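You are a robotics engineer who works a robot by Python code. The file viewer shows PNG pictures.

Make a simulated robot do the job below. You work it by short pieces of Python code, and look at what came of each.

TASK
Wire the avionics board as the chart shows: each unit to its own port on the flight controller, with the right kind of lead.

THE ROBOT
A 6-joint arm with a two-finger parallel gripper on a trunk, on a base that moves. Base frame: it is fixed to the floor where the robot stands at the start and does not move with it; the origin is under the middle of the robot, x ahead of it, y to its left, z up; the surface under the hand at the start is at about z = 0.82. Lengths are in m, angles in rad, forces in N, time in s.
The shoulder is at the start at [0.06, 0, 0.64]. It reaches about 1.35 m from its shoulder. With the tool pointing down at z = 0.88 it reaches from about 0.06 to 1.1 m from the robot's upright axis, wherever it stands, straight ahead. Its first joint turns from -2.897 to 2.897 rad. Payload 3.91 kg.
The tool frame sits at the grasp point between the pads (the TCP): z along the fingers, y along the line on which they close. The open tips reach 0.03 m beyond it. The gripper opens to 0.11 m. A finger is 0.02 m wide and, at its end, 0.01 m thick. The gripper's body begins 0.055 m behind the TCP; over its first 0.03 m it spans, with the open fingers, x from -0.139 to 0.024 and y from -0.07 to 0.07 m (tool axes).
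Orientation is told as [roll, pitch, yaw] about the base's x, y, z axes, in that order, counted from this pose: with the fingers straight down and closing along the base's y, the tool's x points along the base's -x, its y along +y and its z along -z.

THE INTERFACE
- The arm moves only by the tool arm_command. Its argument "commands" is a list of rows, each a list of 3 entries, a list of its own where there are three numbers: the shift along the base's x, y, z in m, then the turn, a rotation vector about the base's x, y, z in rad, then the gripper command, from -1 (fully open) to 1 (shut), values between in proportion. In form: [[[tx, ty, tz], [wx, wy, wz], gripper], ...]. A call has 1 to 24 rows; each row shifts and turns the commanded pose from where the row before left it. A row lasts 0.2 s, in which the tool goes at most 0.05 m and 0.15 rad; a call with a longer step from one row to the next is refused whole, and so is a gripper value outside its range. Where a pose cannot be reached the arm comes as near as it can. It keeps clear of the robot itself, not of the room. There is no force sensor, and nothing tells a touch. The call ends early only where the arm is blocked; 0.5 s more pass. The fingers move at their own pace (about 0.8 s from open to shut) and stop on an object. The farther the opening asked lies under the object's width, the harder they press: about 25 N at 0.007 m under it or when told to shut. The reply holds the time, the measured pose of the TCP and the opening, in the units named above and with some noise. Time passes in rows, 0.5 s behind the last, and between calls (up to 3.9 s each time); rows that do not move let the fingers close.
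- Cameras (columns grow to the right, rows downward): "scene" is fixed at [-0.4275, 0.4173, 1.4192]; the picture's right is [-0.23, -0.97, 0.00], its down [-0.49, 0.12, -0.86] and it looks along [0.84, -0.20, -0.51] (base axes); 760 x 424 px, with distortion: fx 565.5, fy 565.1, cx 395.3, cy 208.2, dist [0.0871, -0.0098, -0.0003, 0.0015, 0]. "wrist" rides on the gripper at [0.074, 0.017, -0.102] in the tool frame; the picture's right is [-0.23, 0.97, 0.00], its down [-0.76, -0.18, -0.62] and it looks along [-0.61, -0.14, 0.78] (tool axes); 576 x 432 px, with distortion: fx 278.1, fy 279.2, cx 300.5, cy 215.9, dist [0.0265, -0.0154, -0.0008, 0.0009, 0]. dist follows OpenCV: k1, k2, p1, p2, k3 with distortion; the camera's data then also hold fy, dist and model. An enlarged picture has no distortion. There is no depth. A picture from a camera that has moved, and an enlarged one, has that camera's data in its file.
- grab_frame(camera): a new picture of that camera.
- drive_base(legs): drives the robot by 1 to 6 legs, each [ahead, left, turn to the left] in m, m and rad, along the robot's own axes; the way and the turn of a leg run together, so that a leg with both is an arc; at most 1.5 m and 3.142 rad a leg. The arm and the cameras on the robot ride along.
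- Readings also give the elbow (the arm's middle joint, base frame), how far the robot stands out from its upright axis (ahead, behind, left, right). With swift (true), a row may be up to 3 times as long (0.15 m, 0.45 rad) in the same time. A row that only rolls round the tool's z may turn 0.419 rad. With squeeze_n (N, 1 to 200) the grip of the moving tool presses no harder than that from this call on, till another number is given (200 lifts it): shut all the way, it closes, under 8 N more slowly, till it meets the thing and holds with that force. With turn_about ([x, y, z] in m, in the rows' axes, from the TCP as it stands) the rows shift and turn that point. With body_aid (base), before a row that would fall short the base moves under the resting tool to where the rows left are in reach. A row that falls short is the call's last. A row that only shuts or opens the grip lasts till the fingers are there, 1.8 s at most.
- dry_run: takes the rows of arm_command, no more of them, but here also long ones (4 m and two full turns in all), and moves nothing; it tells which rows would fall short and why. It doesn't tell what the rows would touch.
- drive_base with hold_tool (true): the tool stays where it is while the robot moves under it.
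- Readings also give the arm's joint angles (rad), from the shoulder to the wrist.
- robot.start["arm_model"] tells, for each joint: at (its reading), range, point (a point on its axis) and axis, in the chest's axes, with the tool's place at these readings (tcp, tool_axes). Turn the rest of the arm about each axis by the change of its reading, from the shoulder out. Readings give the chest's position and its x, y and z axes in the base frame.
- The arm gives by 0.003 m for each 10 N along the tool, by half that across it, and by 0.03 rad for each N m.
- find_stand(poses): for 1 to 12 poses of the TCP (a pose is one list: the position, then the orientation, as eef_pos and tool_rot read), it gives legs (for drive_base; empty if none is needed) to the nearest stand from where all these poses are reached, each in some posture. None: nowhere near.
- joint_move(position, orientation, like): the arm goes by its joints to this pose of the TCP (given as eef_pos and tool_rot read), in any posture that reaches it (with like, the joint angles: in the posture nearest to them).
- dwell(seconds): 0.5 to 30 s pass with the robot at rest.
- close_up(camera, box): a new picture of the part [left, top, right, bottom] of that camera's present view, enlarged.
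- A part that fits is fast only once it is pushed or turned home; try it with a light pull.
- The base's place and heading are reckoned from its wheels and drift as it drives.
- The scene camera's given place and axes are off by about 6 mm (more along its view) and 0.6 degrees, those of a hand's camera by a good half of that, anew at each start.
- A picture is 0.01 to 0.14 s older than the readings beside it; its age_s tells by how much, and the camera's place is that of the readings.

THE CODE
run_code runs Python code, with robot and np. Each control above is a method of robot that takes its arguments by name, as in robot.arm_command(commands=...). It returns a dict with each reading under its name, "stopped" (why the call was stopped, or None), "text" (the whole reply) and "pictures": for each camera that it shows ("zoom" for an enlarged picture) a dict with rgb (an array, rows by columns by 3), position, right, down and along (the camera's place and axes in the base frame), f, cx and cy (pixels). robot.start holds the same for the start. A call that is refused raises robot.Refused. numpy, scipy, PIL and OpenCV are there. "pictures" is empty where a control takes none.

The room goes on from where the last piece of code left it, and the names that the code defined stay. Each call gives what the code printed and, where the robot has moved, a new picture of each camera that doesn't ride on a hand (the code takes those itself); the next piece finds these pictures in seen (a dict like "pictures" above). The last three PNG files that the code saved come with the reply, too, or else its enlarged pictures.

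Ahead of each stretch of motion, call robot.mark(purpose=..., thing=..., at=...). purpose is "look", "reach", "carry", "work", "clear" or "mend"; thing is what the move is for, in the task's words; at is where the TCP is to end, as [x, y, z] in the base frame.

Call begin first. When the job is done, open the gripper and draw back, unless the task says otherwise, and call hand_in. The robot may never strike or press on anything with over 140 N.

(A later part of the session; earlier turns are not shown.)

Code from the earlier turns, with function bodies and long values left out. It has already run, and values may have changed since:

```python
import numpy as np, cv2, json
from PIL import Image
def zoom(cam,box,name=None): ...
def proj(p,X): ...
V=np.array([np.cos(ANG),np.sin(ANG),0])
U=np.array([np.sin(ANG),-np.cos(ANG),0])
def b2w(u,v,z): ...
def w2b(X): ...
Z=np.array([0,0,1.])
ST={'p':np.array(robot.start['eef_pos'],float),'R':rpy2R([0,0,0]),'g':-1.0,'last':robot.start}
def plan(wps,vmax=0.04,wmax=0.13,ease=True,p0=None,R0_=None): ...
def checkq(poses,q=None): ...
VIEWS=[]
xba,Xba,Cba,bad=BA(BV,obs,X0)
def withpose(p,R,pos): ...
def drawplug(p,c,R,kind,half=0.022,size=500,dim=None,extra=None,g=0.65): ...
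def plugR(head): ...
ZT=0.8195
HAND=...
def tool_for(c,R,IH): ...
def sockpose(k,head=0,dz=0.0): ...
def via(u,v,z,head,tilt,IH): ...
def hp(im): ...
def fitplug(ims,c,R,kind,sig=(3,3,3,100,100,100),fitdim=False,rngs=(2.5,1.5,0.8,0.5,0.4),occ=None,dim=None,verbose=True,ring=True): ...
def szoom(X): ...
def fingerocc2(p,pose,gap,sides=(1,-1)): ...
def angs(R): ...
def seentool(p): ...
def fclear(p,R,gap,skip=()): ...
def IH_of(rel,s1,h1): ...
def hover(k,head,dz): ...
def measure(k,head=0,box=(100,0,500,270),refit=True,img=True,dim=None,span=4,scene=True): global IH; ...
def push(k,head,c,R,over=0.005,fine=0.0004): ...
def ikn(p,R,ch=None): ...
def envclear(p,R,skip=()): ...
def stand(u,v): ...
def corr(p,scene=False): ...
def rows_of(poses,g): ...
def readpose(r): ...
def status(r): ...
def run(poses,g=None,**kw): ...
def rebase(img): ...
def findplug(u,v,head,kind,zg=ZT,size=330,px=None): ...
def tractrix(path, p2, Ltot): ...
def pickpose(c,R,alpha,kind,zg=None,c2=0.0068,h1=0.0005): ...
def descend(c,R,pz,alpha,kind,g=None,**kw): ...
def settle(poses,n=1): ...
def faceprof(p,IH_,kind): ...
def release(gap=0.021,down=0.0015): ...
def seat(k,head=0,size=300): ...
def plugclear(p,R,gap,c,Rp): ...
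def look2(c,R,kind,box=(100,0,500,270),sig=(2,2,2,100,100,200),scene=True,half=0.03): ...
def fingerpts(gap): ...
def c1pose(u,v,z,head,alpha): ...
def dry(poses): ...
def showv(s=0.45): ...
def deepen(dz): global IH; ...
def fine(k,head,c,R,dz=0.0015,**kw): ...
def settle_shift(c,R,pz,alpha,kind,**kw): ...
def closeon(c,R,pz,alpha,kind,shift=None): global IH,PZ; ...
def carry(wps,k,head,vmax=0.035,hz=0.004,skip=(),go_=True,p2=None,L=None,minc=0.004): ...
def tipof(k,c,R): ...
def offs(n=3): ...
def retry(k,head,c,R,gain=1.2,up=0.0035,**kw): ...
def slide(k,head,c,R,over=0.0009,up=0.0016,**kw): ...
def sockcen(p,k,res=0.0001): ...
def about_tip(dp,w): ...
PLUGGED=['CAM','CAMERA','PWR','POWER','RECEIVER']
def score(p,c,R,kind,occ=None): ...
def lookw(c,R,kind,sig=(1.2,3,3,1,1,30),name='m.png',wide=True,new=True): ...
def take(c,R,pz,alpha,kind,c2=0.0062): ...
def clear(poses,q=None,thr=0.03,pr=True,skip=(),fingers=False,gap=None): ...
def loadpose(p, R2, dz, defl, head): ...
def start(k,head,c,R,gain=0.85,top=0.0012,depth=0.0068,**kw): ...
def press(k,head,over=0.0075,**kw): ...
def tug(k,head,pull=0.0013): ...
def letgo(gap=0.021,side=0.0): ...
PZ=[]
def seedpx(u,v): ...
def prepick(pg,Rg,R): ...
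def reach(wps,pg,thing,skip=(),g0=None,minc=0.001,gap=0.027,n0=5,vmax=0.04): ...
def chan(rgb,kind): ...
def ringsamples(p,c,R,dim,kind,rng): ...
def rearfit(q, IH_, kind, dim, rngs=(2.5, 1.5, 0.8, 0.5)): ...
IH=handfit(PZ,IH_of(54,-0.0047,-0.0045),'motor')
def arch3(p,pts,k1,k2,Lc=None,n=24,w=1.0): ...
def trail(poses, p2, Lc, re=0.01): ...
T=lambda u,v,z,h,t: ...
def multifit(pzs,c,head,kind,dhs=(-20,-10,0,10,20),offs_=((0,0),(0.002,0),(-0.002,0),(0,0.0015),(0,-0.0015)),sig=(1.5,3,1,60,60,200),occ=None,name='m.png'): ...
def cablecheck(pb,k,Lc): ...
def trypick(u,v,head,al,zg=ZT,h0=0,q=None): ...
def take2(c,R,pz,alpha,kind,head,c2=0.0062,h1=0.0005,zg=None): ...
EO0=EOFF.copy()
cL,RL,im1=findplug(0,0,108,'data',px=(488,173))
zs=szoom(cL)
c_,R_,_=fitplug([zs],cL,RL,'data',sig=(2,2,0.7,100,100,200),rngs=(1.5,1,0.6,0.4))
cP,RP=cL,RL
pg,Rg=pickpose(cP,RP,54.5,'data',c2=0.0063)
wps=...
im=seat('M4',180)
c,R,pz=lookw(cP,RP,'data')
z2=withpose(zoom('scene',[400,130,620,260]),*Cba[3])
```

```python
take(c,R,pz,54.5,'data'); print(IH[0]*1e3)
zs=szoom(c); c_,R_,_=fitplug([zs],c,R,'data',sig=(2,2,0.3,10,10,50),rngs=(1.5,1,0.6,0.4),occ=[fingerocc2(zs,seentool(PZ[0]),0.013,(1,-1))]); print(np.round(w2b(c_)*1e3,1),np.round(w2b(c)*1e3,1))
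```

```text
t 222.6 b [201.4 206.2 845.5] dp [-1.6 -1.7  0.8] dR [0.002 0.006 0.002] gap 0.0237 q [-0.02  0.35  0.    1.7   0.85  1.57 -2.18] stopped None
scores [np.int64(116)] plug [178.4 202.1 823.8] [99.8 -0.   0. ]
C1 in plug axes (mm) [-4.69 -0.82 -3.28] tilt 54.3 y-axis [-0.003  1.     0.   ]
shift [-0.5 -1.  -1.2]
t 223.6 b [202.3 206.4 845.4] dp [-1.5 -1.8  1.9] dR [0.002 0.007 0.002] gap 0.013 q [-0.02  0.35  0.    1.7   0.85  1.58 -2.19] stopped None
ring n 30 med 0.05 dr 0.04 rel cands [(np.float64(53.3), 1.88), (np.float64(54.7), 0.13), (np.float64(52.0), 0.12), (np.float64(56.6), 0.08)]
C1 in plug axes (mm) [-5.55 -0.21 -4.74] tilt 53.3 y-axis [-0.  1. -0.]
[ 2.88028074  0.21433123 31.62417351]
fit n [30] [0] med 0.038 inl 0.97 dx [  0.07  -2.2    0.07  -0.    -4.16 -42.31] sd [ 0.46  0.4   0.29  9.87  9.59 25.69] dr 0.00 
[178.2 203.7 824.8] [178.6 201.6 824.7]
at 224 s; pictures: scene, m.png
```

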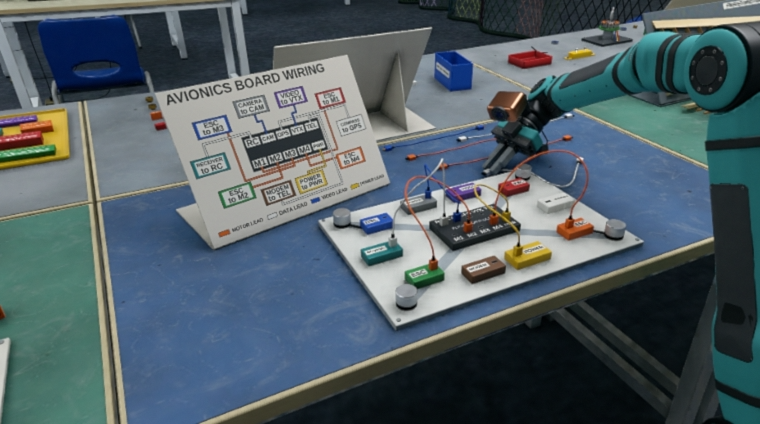

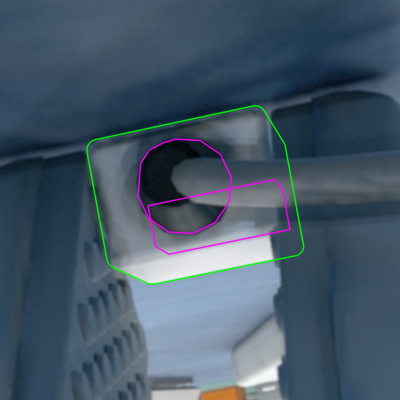

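```python
AD=arch3(z2,[(332,262),(345,200),(375,150),(420,108),(480,77),(540,68),(590,83),(622,125),(628,170),(610,220),(585,252),(577,276)],'M4','orange',0.343); print(np.round(w2b(AD)[::2]*1e3).astype(int).tolist())
AC=arch3(z2,[(250,284),(245,250),(215,208),(170,175),(125,157),(85,151),(58,163),(48,195),(62,250),(100,320),(128,375),(137,408)],'M2','green',0.343); print(np.round(w2b(AC)[::2]*1e3).astype(int).tolist())
wps=[(ST['p']+Z*0.022,ST['R'],0.02),via(0.183,0.195,0.91,92,45,IH),via(0.19,0.135,0.975,50,12,IH),via(0.186,0.06,0.955,10,-25,IH),via(0.182,0.018,0.905,0,-36.7,IH)]
pb=carry(wps,'COMPASS',0,go_=False,minc=0.002); tr=trail(pb,(0.411,0.155),0.32)
def archclear(pb,A):
    from scipy.spatial import cKDTree
    A=np.vstack([a+np.linspace(0,1,5)[:-1,None]*(b-a) for a,b in zip(A[:-1],A[1:])]); T_=cKDTree(A); out={}
    for n,(p,R) in enumerate(pb):
        for k,H in list(HAND.items())+[('fingers',fingerpts(0.014)[::3])]:
            m=T_.query(p+H@R.T)[0].min()
            if m<out.get(k,(0.02,))[0]: out[k]=(round(m,4),n)
    return out
print(archclear(pb,AD))
Image.fromarray(np.zeros((8,8,3),np.uint8)).save('n.png')
```

```text
cost 24.7 len 0.343
[[31, -21, 875], [33, -20, 904], [40, -22, 932], [53, -28, 957], [69, -38, 978], [89, -50, 994], [112, -65, 1002], [136, -80, 1000], [155, -93, 984], [164, -101, 958], [164, -104, 930], [156, -100, 903], [150, -96, 875]]
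cost 27.7 len 0.342
[[-26, -21, 875], [-32, -18, 903], [-46, -13, 927], [-66, -7, 947], [-89, -3, 963], [-114, -5, 976], [-140, -13, 986], [-162, -30, 986], [-173, -52, 973], [-172, -72, 952], [-163, -85, 929], [-152, -92, 903], [-145, -95, 875]]
24 [2.58 1.49 0.73 2.01 0.13 0.83]
clear: fingers/table 9@0, fingers/COMPASS 13@23, fingers/board 13@0, cam/table 18@0, copper/board 19@23, copper/motor3 20@23 | q [-0.27  0.12  0.    1.84  0.02  1.82  0.04]
seated: copper/board 9, copper/motor3 17
plug2 [[411, 155], [411, 155], [411, 155], [411, 155], [411, 155], [411, 155], [411, 155], [411, 155], [411, 155], [411, 155], [411, 155], [411, 155]] end [411. 155.] 
slack [113, 111, 104, 93, 79, 69, 61, 53, 45, 38, 39, 38] cable clear (np.float64(0.0348), 'COMPASS', array([411., 155.]))
{}
at 224 s; pictures: n.png
```

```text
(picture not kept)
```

```python
EOFF=U*0.002+V*0.0008+Z*0.002
pb=carry(wps,'COMPASS',0,minc=0.002)
c,R=measure('COMPASS',0); offs(1)
```

```text
24 [2.58 1.49 0.73 2.01 0.13 0.83]
clear: fingers/table 9@0, fingers/COMPASS 12@23, fingers/board 13@0, cam/table 18@0, copper/board 19@23, copper/motor3 21@23 | q [-0.27  0.12  0.    1.84  0.03  1.82  0.04]
seated: copper/board 9, copper/motor3 17
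t 229.3 b [180.3  17.6 894.3] dp [-1.2 -2.3  2.7] dR [ 0.001 -0.006 -0.007] gap 0.013 q [-0.27  0.11  0.    1.84  0.03  1.82  0.04] stopped None
loc n 19 med 0.047 inl 0.84 dx [ 1.73 -0.52 -1.23  4.11 -1.53  4.91] sd [0.18 0.21 0.29 2.31 2.64 1.28]
ring n 36 med 0.06 dr -0.03 rel cands [(np.float64(52.9), 1.32), (np.float64(51.7), 0.2), (np.float64(49.6), 0.1), (np.float64(54.4), 0.07)]
C1 in plug axes (mm) [-5.57 -0.21 -4.67] tilt 52.9 y-axis [-0.  1.  0.]
tip-socket (u,v,z) mm [-0.02  1.26  4.56] rot err mrad (u,v,z) [14.  3. -4.]
 off [1.97 1.95 2.5 ] [ 7.3  2.8 -4.2]
at 229 s; pictures: scene, m.png
```

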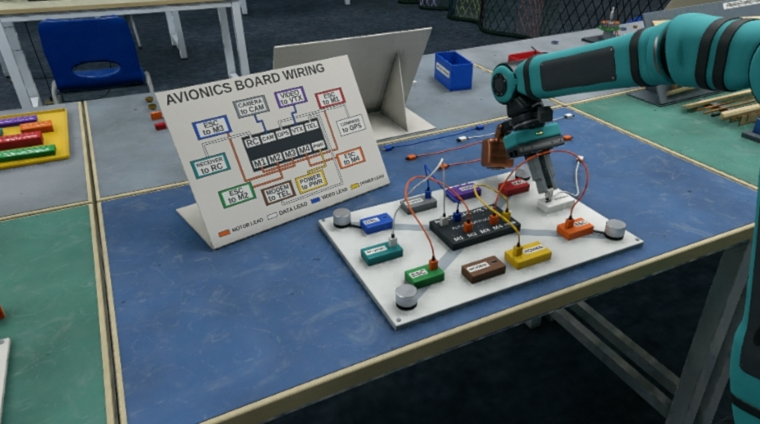

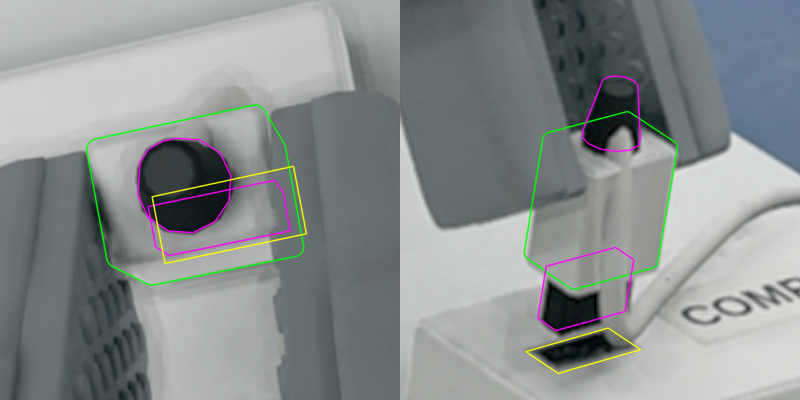

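```python
zs=szoom(c); u_,v_=proj(zs,c)[0]
Image.fromarray(zs['rgb']).crop((int(u_-90),int(v_-80),int(u_+150),int(v_+80))).resize((1200,800),Image.LANCZOS).save('z.png')
Image.fromarray(zs['rgb']).resize((1520,844),Image.LANCZOS).save('z2.png')
zw=zoom('wrist',[140,70,420,280]); Image.fromarray(zw['rgb']).resize((1152,864),Image.LANCZOS).save('w.png')
```

```text
at 229 s; pictures: z.png, z2.png, w.png
```

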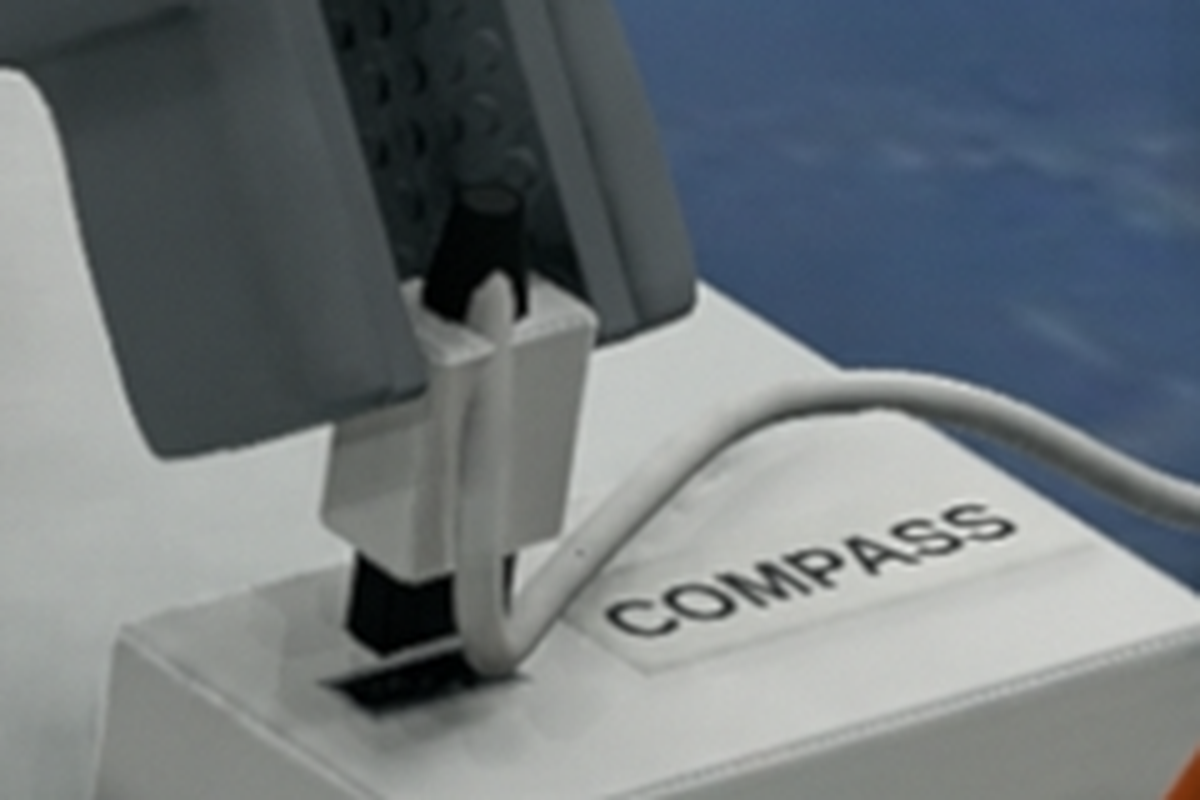

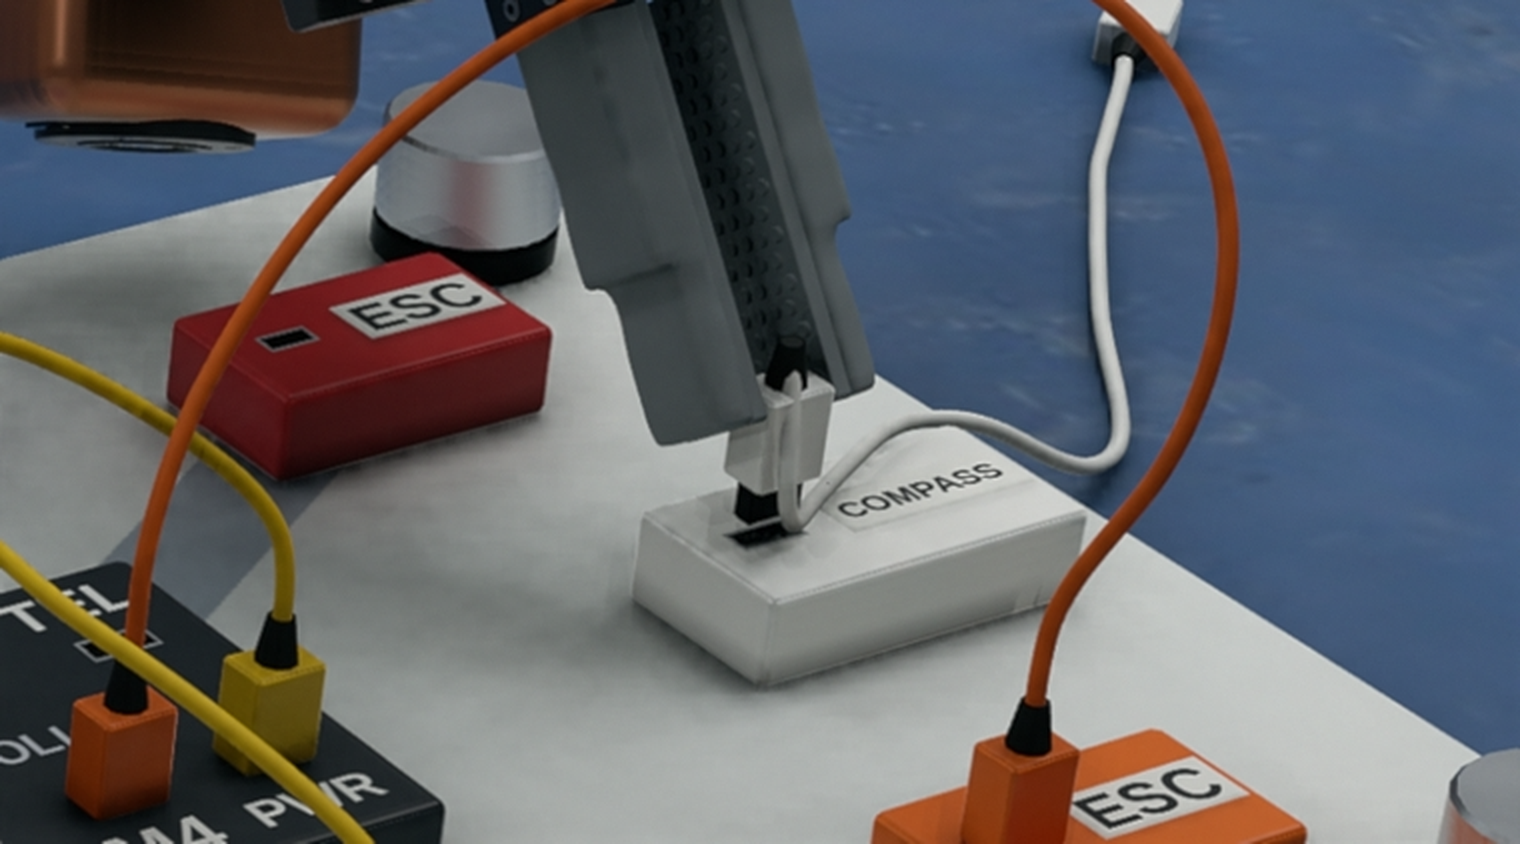

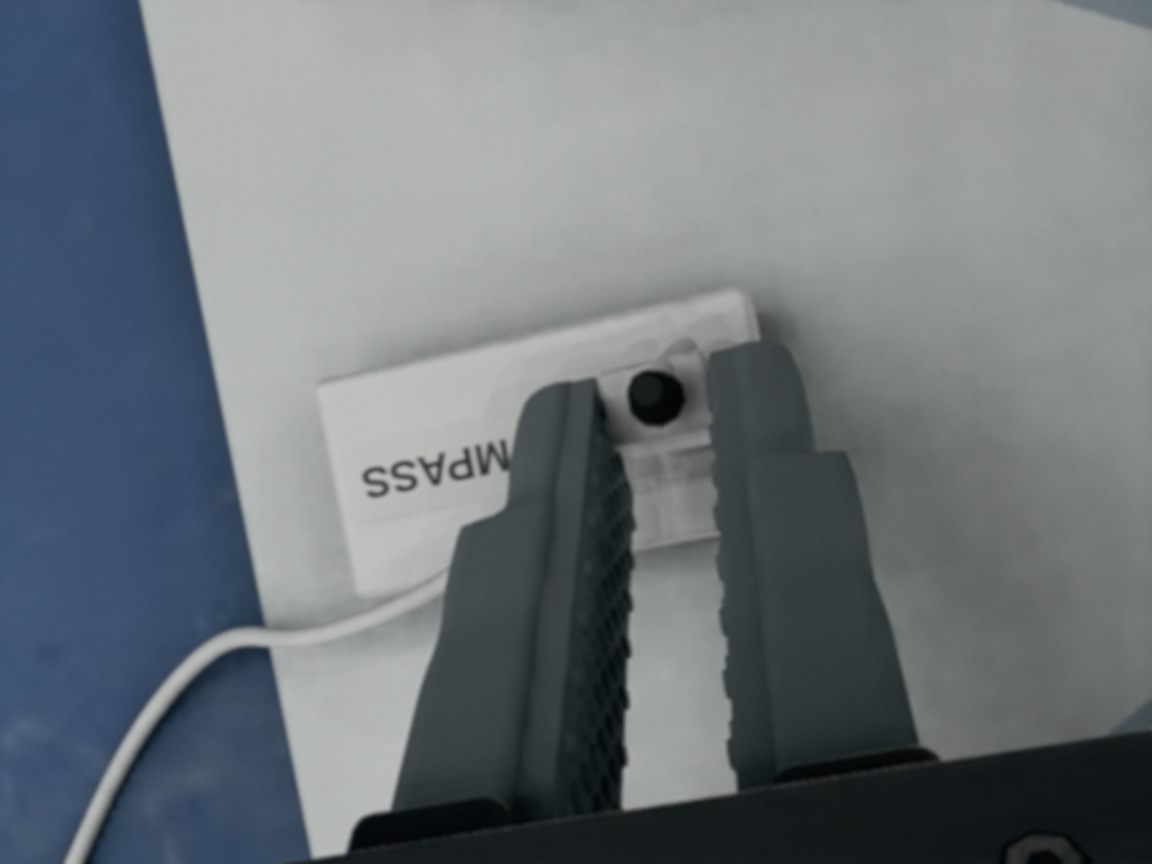

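```python
wps=[(ST['p']+Z*0.02,ST['R'],0.015),via(0.172,0.012,0.925,20,-5,IH)]
pb=plan(wps,vmax=0.03); qs,m=checkq(pb); print(len(pb),np.round(m,2)); clear(pb,fingers=True); print(archclear(pb,AD))
robot.mark(purpose='mend',thing='unfold the white cable at the plug',at=[float(x) for x in wps[-1][0]])
run(pb)
pt,Rt_=readpose(ST['last']); c=pt+Rt_@IH[0]
zs=szoom(c); Image.fromarray(zs['rgb']).resize((1520,844),Image.LANCZOS).save('z2.png')
zw=zoom('wrist',[140,70,420,280]); Image.fromarray(zw['rgb']).save('w.png')
```

```text
8 [2.55 1.37 0.69 2.84 0.16 2.73]
clear: fingers/COMPASS 20@0, copper/motor3 23@0, copper/board 26@0, copper/red 29@0 | q [-0.31 -0.09  0.    1.88 -0.02  1.43 -0.27]
{}
t 231.4 b [170.8  17.  958.4] dp [-0.3 -0.6  2.1] dR [ 0.009 -0.004 -0.008] gap 0.013 q [-0.3  -0.09  0.    1.88 -0.02  1.44 -0.27] stopped None
at 231 s; pictures: scene, z2.png, w.png
```

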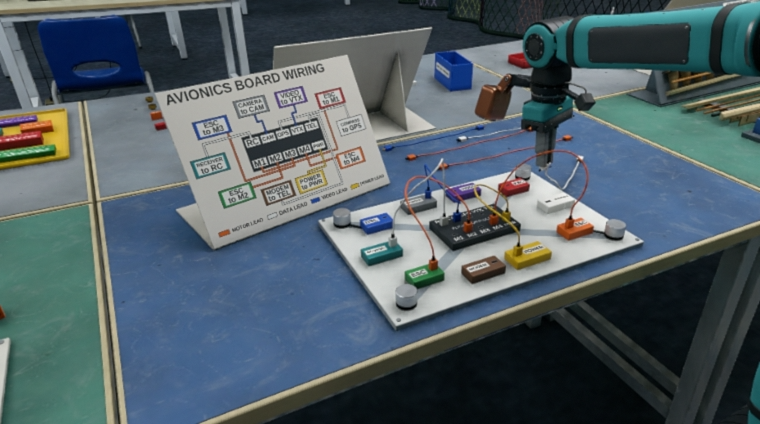

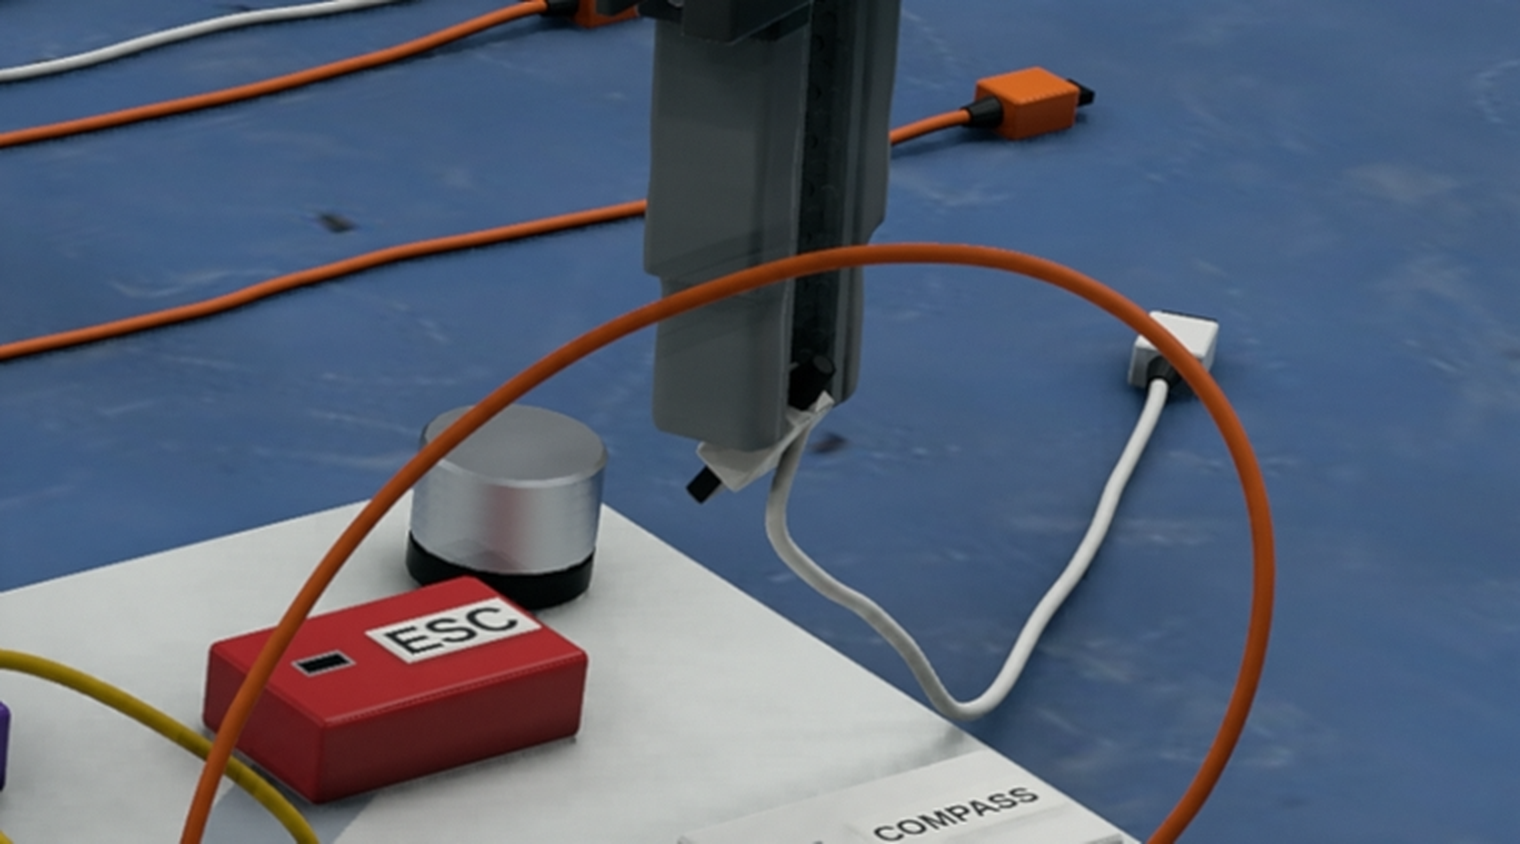

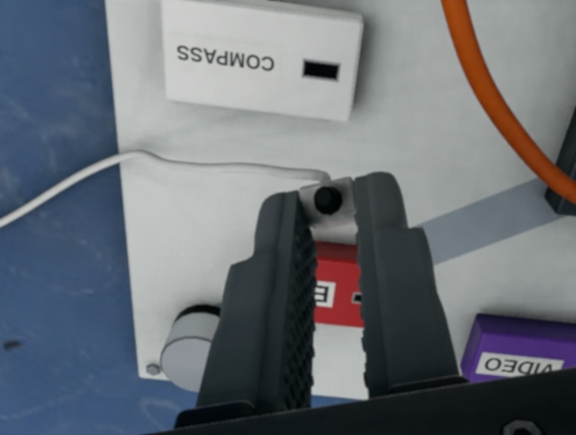

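```python
wps=[via(0.174,-0.018,0.918,6,-25,IH),via(0.177,-0.030,0.892,0,-37,IH),via(0.179,-0.022,0.875,0,-37,IH),(*hover('COMPASS',0,0.004),0.008)]
pb=plan(wps,vmax=0.025); qs,m=checkq(pb); print(len(pb),np.round(m,2)); clear(pb,fingers=True); print(archclear(pb,AD))
robot.mark(purpose='carry',thing='white data lead plug to the COMPASS',at=[float(x) for x in hover('COMPASS',0,-0.0075)[0]])
run(settle(pb,1))
c,R=measure('COMPASS',0); offs(1)
zs=VIEWS[-1]['zs']; u_,v_=proj(zs,c)[0]
Image.fromarray(zs['rgb']).crop((int(u_-90),int(v_-80),int(u_+150),int(v_+80))).resize((900,600),Image.LANCZOS).save('z.png')
zw=zoom('wrist',[200,100,380,235]); Image.fromarray(zw['rgb']).save('w.png')
```

```text
10 [2.55 1.39 0.7  2.83 0.16 2.77]
clear: fingers/COMPASS 12@9, copper/board 18@9, copper/red 18@6, copper/motor3 19@6, copper/table 29@9 | q [-0.27  0.13  0.    1.84  0.03  1.82  0.04]
{}
t 233.9 b [178.5  18.8 893.2] dp [-0.7 -0.3  1.8] dR [-0.001 -0.001 -0.008] gap 0.0129 q [-0.27  0.12  0.    1.84  0.03  1.83  0.04] stopped None
loc n 20 med 0.056 inl 0.90 dx [ 1.97 -0.52  0.11  4.28 -2.3   3.34] sd [0.17 0.21 0.29 2.27 2.57 1.22]
ring n 36 med 0.06 dr -0.02 rel cands [(np.float64(52.8), 1.06), (np.float64(51.6), 0.34), (np.float64(49.4), 0.31), (np.float64(50.6), 0.05)]
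C1 in plug axes (mm) [-5.58 -0.21 -4.67] tilt 52.8 y-axis [-0.  1. -0.]
tip-socket (u,v,z) mm [-0.89  2.13  2.99] rot err mrad (u,v,z) [ 4.  1. -2.]
 off [1.11 2.88 0.98] [ 2.6  1.3 -1.8]
at 234 s; pictures: scene, m.png, z.png, w.png
```

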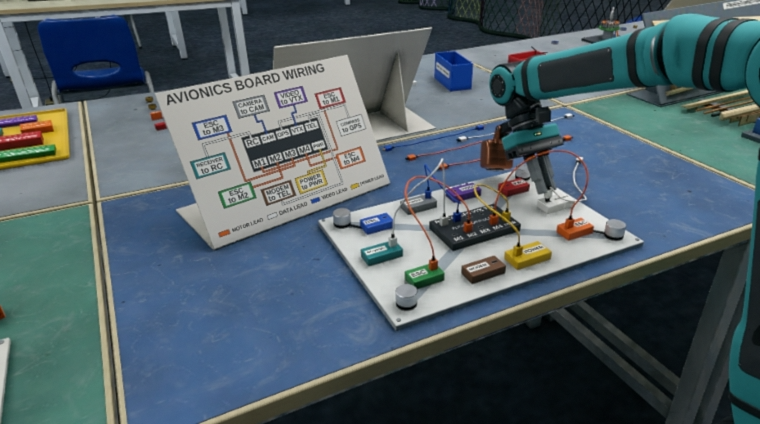

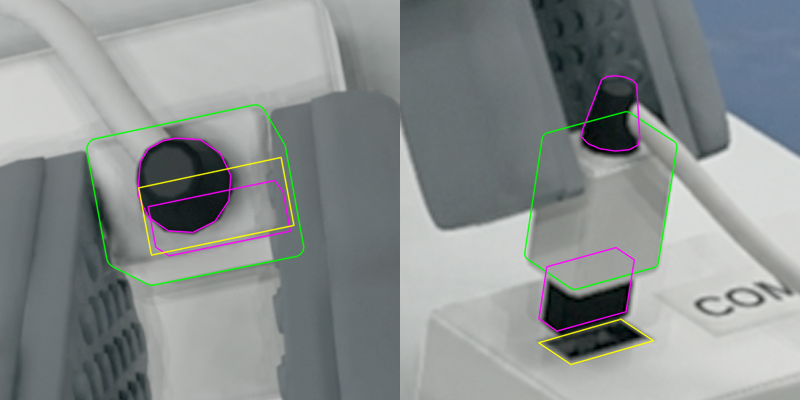

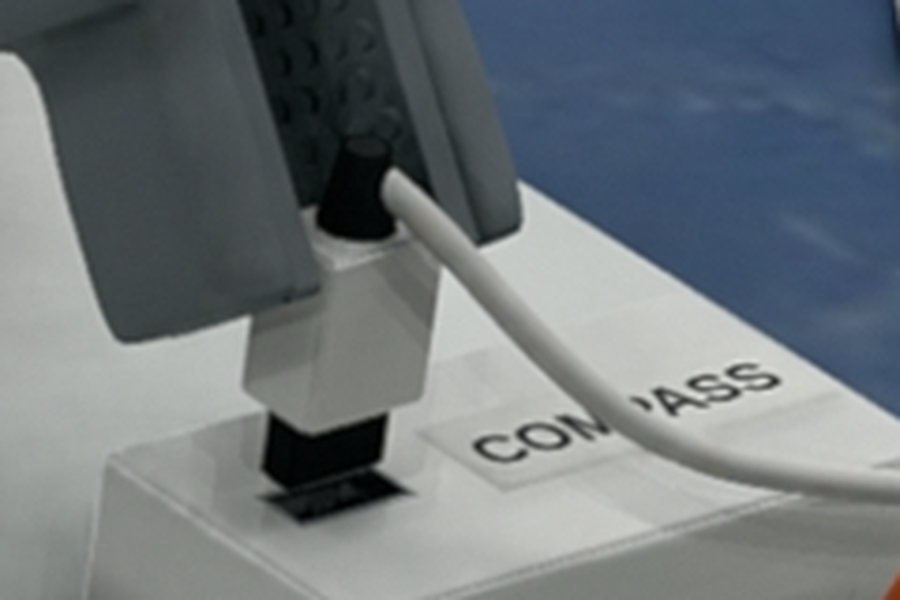

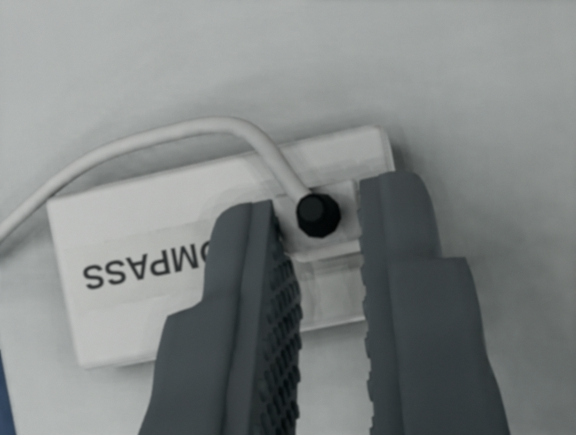

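```python
c,R=deepen(0.0003)
c,R=start('COMPASS',0,c,R,gain=0.95)
if tipof('COMPASS',c,R)[2]<-1.5: c,R=press('COMPASS',0,over=0.008)
```

```text
t 235.4 b [179.9  15.4 887.4] dp [-1.1 -1.   5.4] dR [ 0.002  0.008 -0.01 ] gap 0.0129 q [-0.27  0.12  0.    1.85  0.03  1.82  0.04] stopped None
loc n 15 med 0.019 inl 1.00 dx [ 3.05 -1.   -0.77  0.12  0.51  2.26] sd [0.16 0.19 0.37 2.92 2.78 1.35]
ring n 36 med 0.06 dr -0.02 rel cands [(np.float64(51.2), 0.72), (np.float64(52.1), 0.51), (np.float64(49.5), 0.13), (np.float64(50.1), 0.08)]
C1 in plug axes (mm) [-5.99 -0.19 -4.62] tilt 51.2 y-axis [-0.  1. -0.]
tip-socket (u,v,z) mm [ 0.36  0.37 -4.52] rot err mrad (u,v,z) [24.  0. -4.]
 off [1.49 3.22 3.31] [-10.3   1.9  -6. ]
t 236.3 b [180.2  16.  882.5] dp [ 0.5 -1.   9.1] dR [ 0.004 -0.003 -0.013] gap 0.013 q [-0.27  0.12  0.    1.86  0.03  1.79  0.04] stopped None
loc n 11 med 0.033 inl 1.00 dx [ 1.68 -0.09  0.39  0.07  1.11  3.16] sd [0.16 0.19 0.37 2.96 2.8  1.43]
ring n 34 med 0.05 dr -0.03 rel cands [(np.float64(51.3), 1.32), (np.float64(47.8), 0.5), (np.float64(49.8), 0.14), (np.float64(54.2), 0.03)]
C1 in plug axes (mm) [-5.98 -0.17 -4.64] tilt 51.3 y-axis [-0.  1.  0.]
tip-socket (u,v,z) mm [ 0.37  0.42 -7.46] rot err mrad (u,v,z) [43.  3. -6.]
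 off [1.5  3.89 9.1 ] [ 1.1  5.  -7.2]
at 236 s; pictures: scene, m.png
```

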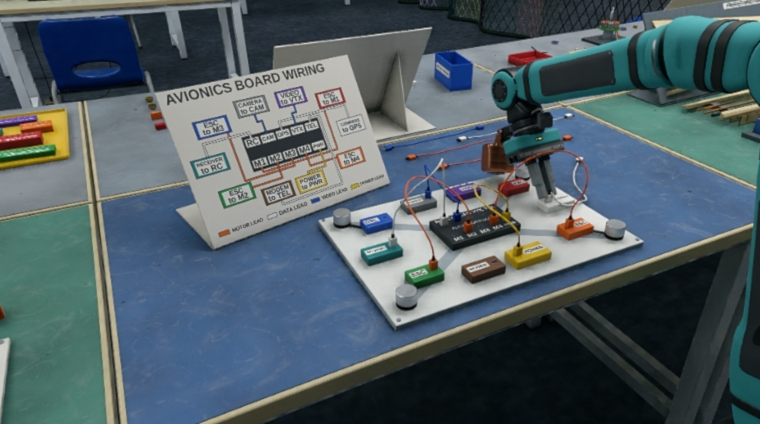

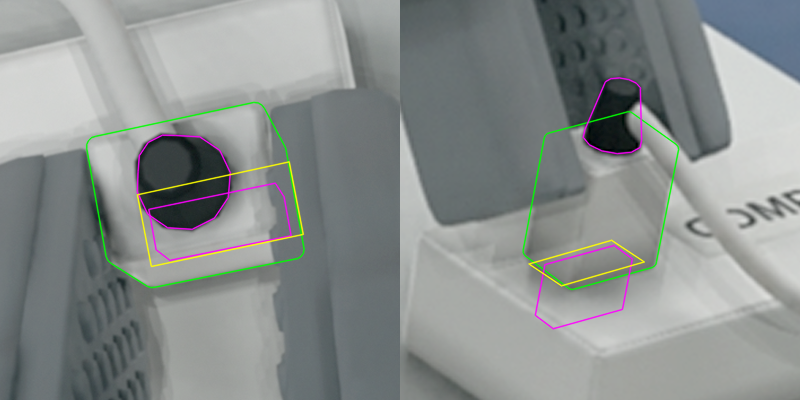

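```python
c,R=tug('COMPASS',0)
cs,Rs=sockpose('COMPASS',0); zs=szoom(cs); Image.fromarray(drawplug(zs,cs,Rs,'data',half=0.022,size=700)).save('z.png')
```

```text
t 236.9 b [178.7  17.2 883.8] dp [-1.   0.3  1.4] dR [ 0.006 -0.007 -0.005] gap 0.0129 q [-0.27  0.12  0.    1.85  0.03  1.81  0.04] stopped None
loc n 5 med 0.032 inl 1.00 dx [ 2.52 -0.71  0.28 -0.02 -0.08  0.34] sd [0.21 0.67 1.83 2.99 3.   2.95]
C1 in plug axes (mm) [-5.98 -0.17 -4.64] tilt 51.3 y-axis [-0.  1.  0.]
tip-socket (u,v,z) mm [ 0.36  0.49 -7.3 ] rot err mrad (u,v,z) [26.  4. -4.]
rose 0.17
 off [ 1.49  2.45 -0.2 ] [ 5.2  5.1 -5.8]
at 237 s; pictures: scene, m.png, z.png
```

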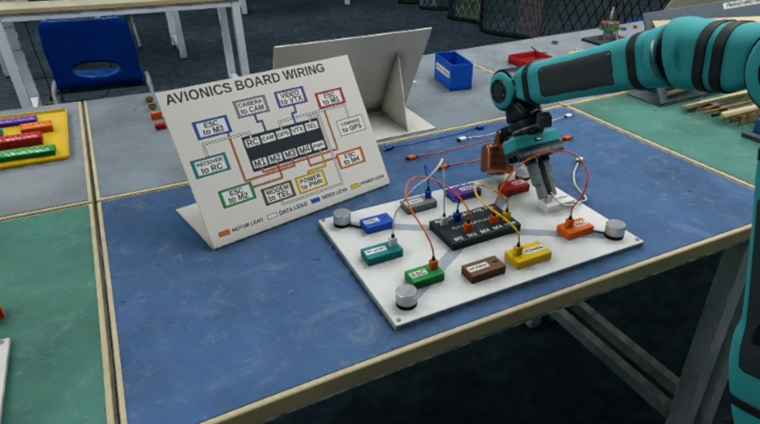

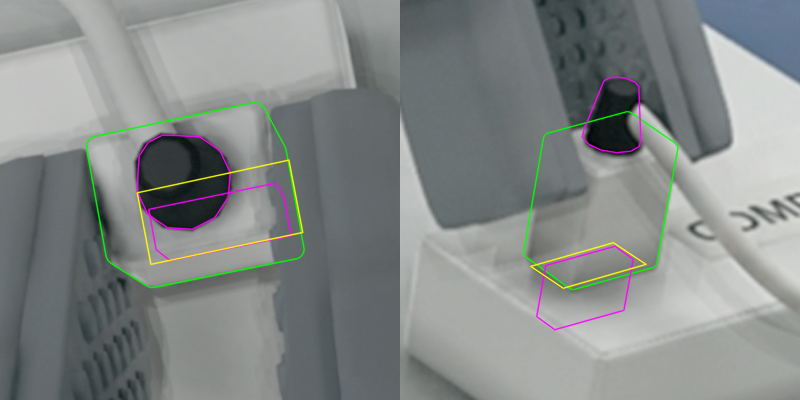

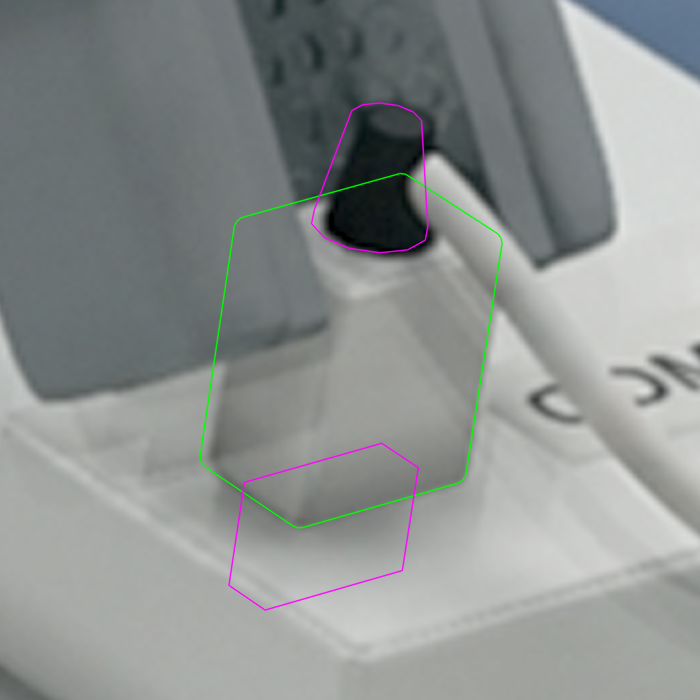

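```python
PLUGGED.append('COMPASS'); letgo(0.024)
za=withpose(zoom('scene',[520,140,650,212]),*Cba[3]); Image.fromarray(za['rgb']).resize((1520,844),Image.LANCZOS).save('z.png')
cP,RP,im=findplug(0.411,0.155,-40,'data'); Image.fromarray(im).save('m.png')
for hh in (-30,-40,-50):
    pg,Rg=pickpose(cP,plugR(hh),55,'data',c2=0.0063); print(hh,envclear(pg,Rg))
```

```text
t 237.6 b [178.6  16.8 883.7] dp [-1.   0.3  2.5] dR [-0.003 -0.005 -0.005] gap 0.0237 q [-0.27  0.12  0.    1.85  0.02  1.81  0.04] stopped None
fit n [57] [10] med 0.226 inl 0.54 dx [  1.87   0.39   0.     0.07  -0.02 -63.57] sd [ 0.22  0.08  0.01  1.    1.   10.07] dr -0.08 
data [411.9 156.7 824.5] [-43.6  -0.    0. ]
-30 cam/table 8, cam/board 34
-40 cam/table 8, cam/board 13
-50 cam/board -0, cam/table 8
at 238 s; pictures: scene, z.png, m.png
```

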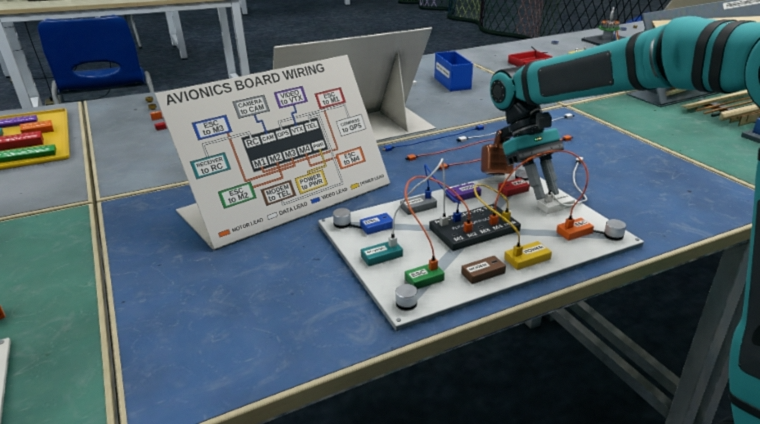

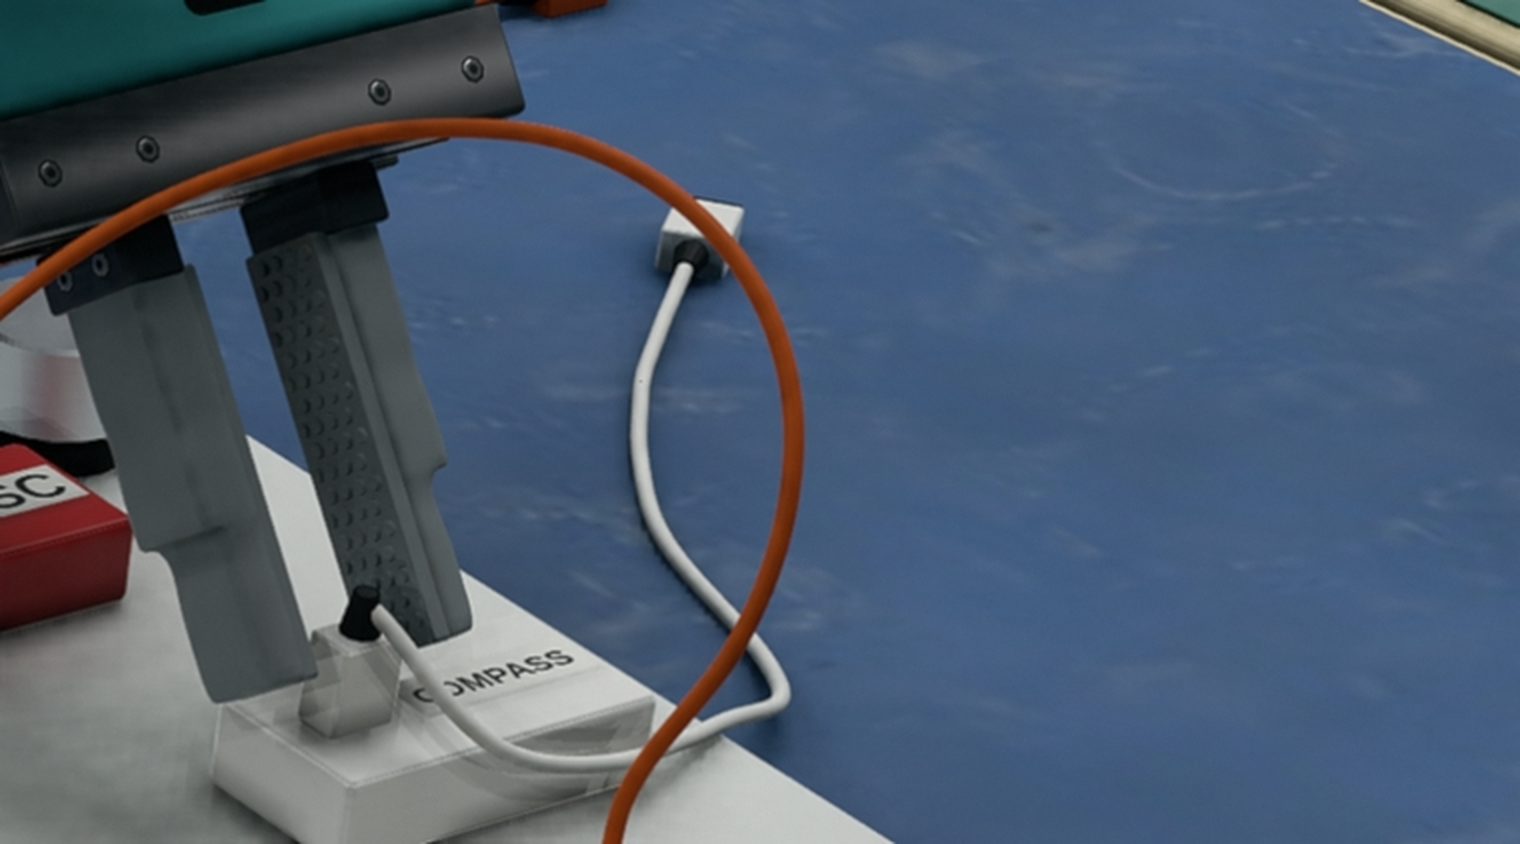

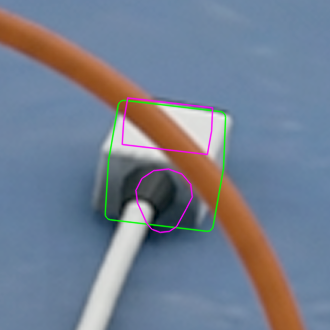

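```python
EOFF=EO0.copy(); cP=b2w(0.411,0.156,ZT+0.005); RP=plugR(-50); Rh=plugR(-41)
pg,Rg=pickpose(cP,Rh,54.5,'data',c2=0.0063)
wps=[(ST['p']-ST['R'][:,2]*0.035,ST['R'],0.02),T(0.225,0.075,0.97,-6,-20),T(0.315,0.115,0.975,-22,15),T(0.378,0.125,0.92,-38,46)]+prepick(pg,Rg,Rh)
pb=plan(wps); print(archclear(pb,AD))
r=reach(wps,pg,'other plug of the COMPASS lead',skip=('plug_COMPASS',))
im=seat('COMPASS',0); Image.fromarray(im).save('z.png')
c,R,pz=lookw(cP,RP,'data',sig=(1.2,3,3,1,1,100))
```

```text
{}
19 [2.59 1.38 0.4  1.56 0.15 1.38]
clear: fingers/COMPASS 10@0, fingers/table 15@18, copper/board 15@0, cam/board 17@18, copper/motor3 22@0, cam/table 24@18 | q [-0.08 -0.03  0.    2.17 -1.3   0.47  1.62]
t 242.0 b [393.1 129.6 861.9] dp [-2.2 -3.   1.9] dR [ 0.006 -0.004 -0.002] gap 0.0267 q [-0.08 -0.04  0.    2.17 -1.3   0.46  1.62] stopped None
COMPASS face height 0.05 [ 0.82 -0.03]
scores [np.int64(125)] plug [412.7 156.9 824.9] [-52.8   0.   -0. ]
C1 in plug axes (mm) [-10.81  -2.9   12.18] tilt 53.9 y-axis [-0.207  0.978  0.006]
at 242 s; pictures: scene, z.png, m.png
```

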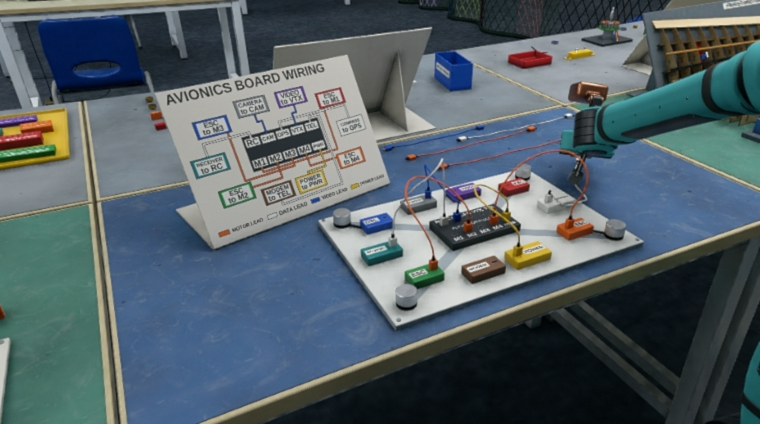

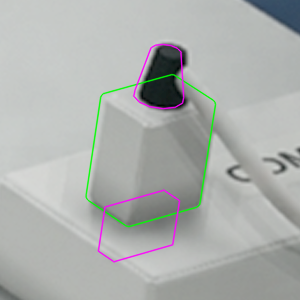

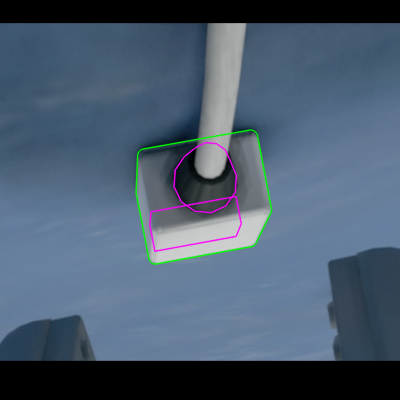

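```python
take2(c,R,pz,54.5,'data',-41); print(IH[0]*1e3)
```

```text
t 242.8 b [396.1 134.9 845.6] dp [-1.8 -2.7  2.2] dR [ 0.003 -0.004 -0.001] gap 0.0267 q [-0.08 -0.02  0.    2.18 -1.36  0.46  1.68] stopped None
scores [np.int64(101), np.int64(101), np.int64(101), np.int64(101), np.int64(101)] plug [413.2 156.4 824.5] [-53.   0.   0.]
C1 in plug axes (mm) [-5.85 -0.88 -3.87] tilt 53.9 y-axis [-0.208  0.978 -0.004]
shift [ 0.3 -0.5 -0.6]
t 243.4 b [396.3 135.4 847.5] dp [-1.3 -2.8  4.1] dR [ 0.004 -0.004  0.002] gap 0.0129 q [-0.08 -0.02  0.    2.18 -1.36  0.46  1.68] stopped None
ring n 25 med 0.05 dr 0.04 rel cands [(np.float64(53.3), 1.98), (np.float64(47.5), 0.09), (np.float64(54.9), 0.08), (np.float64(55.7), 0.07)]
C1 in plug axes (mm) [-6.07 -0.28 -4.25] tilt 53.3 y-axis [-0.  1. -0.]
[ 2.96594179  0.28196375 32.33236511]
at 243 s; pictures: scene, m.png
```

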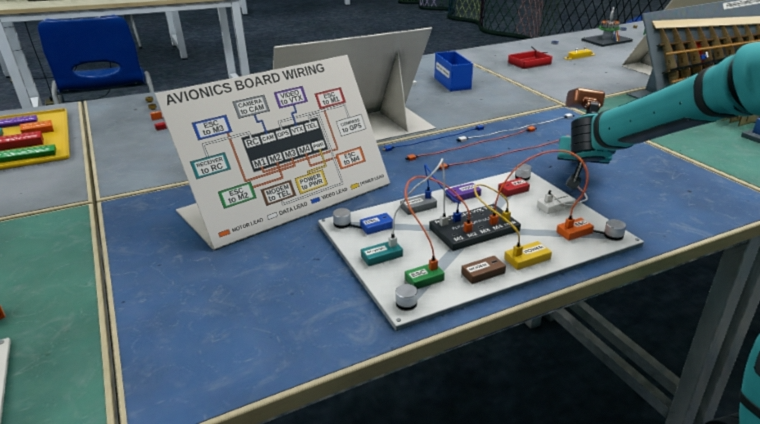

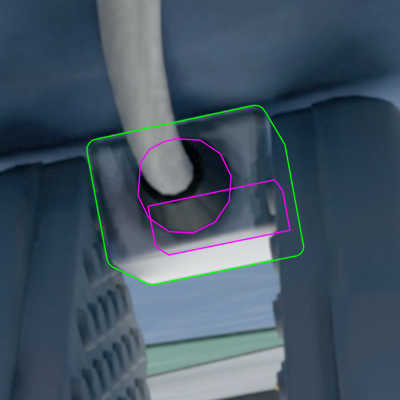

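```python
wps=[(ST['p']+Z*0.022-V*0.003-U*0.003,ST['R'],0.02),via(0.385,0.135,0.935,-42,47,IH),via(0.30,0.10,1.075,-30,44,IH),via(0.185,0.078,1.14,5,42,IH),via(0.075,0.08,1.09,38,30,IH),via(0.025,0.075,0.99,32,3,IH),via(0.014,0.058,0.93,8,-27,IH),via(0.008,0.042,0.895,0,-36.7,IH)]
pb=plan(wps,vmax=0.035); qs,m=checkq(pb); print(len(pb),np.round(m,2)); clear(pb,fingers=True); mx=cablecheck(pb,'COMPASS',0.319); print(archclear(pb,AD),archclear(pb,AC))
assert mx<0.308 and m.min()>0.05
robot.mark(purpose='carry',thing='white data lead plug to GPS',at=[float(x) for x in hover('GPS',0,-0.0075)[0]])
run(pb)
z2=withpose(zoom('scene',[400,130,600,241]),*Cba[3]); Image.fromarray(z2['rgb']).resize((1520,844),Image.LANCZOS).save('z.png')
w=robot.grab_frame(camera='wrist')['pictures']['wrist']; Image.fromarray(w['rgb']).resize((1152,864),Image.LANCZOS).save('w.png')
```

```text
30 [2.32 1.19 0.4  1.54 0.13 1.36]
clear: fingers/table 9@0, cam/board 13@0, cam/table 18@0 | q [-0.51  0.23  0.    1.65  0.17  1.88  0.27]
cable use max 285 of 319 [276, 244, 253, 283, 272, 236, 214, 203]
{} {}
t 250.4 b [  8.6  62.5 922.4] dp [-1.1 -0.6  3.2] dR [-0.004  0.001 -0.006] gap 0.0129 q [-0.51  0.22  0.    1.66  0.17  1.88  0.28] stopped None
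at 250 s; pictures: scene, z.png, w.png
```

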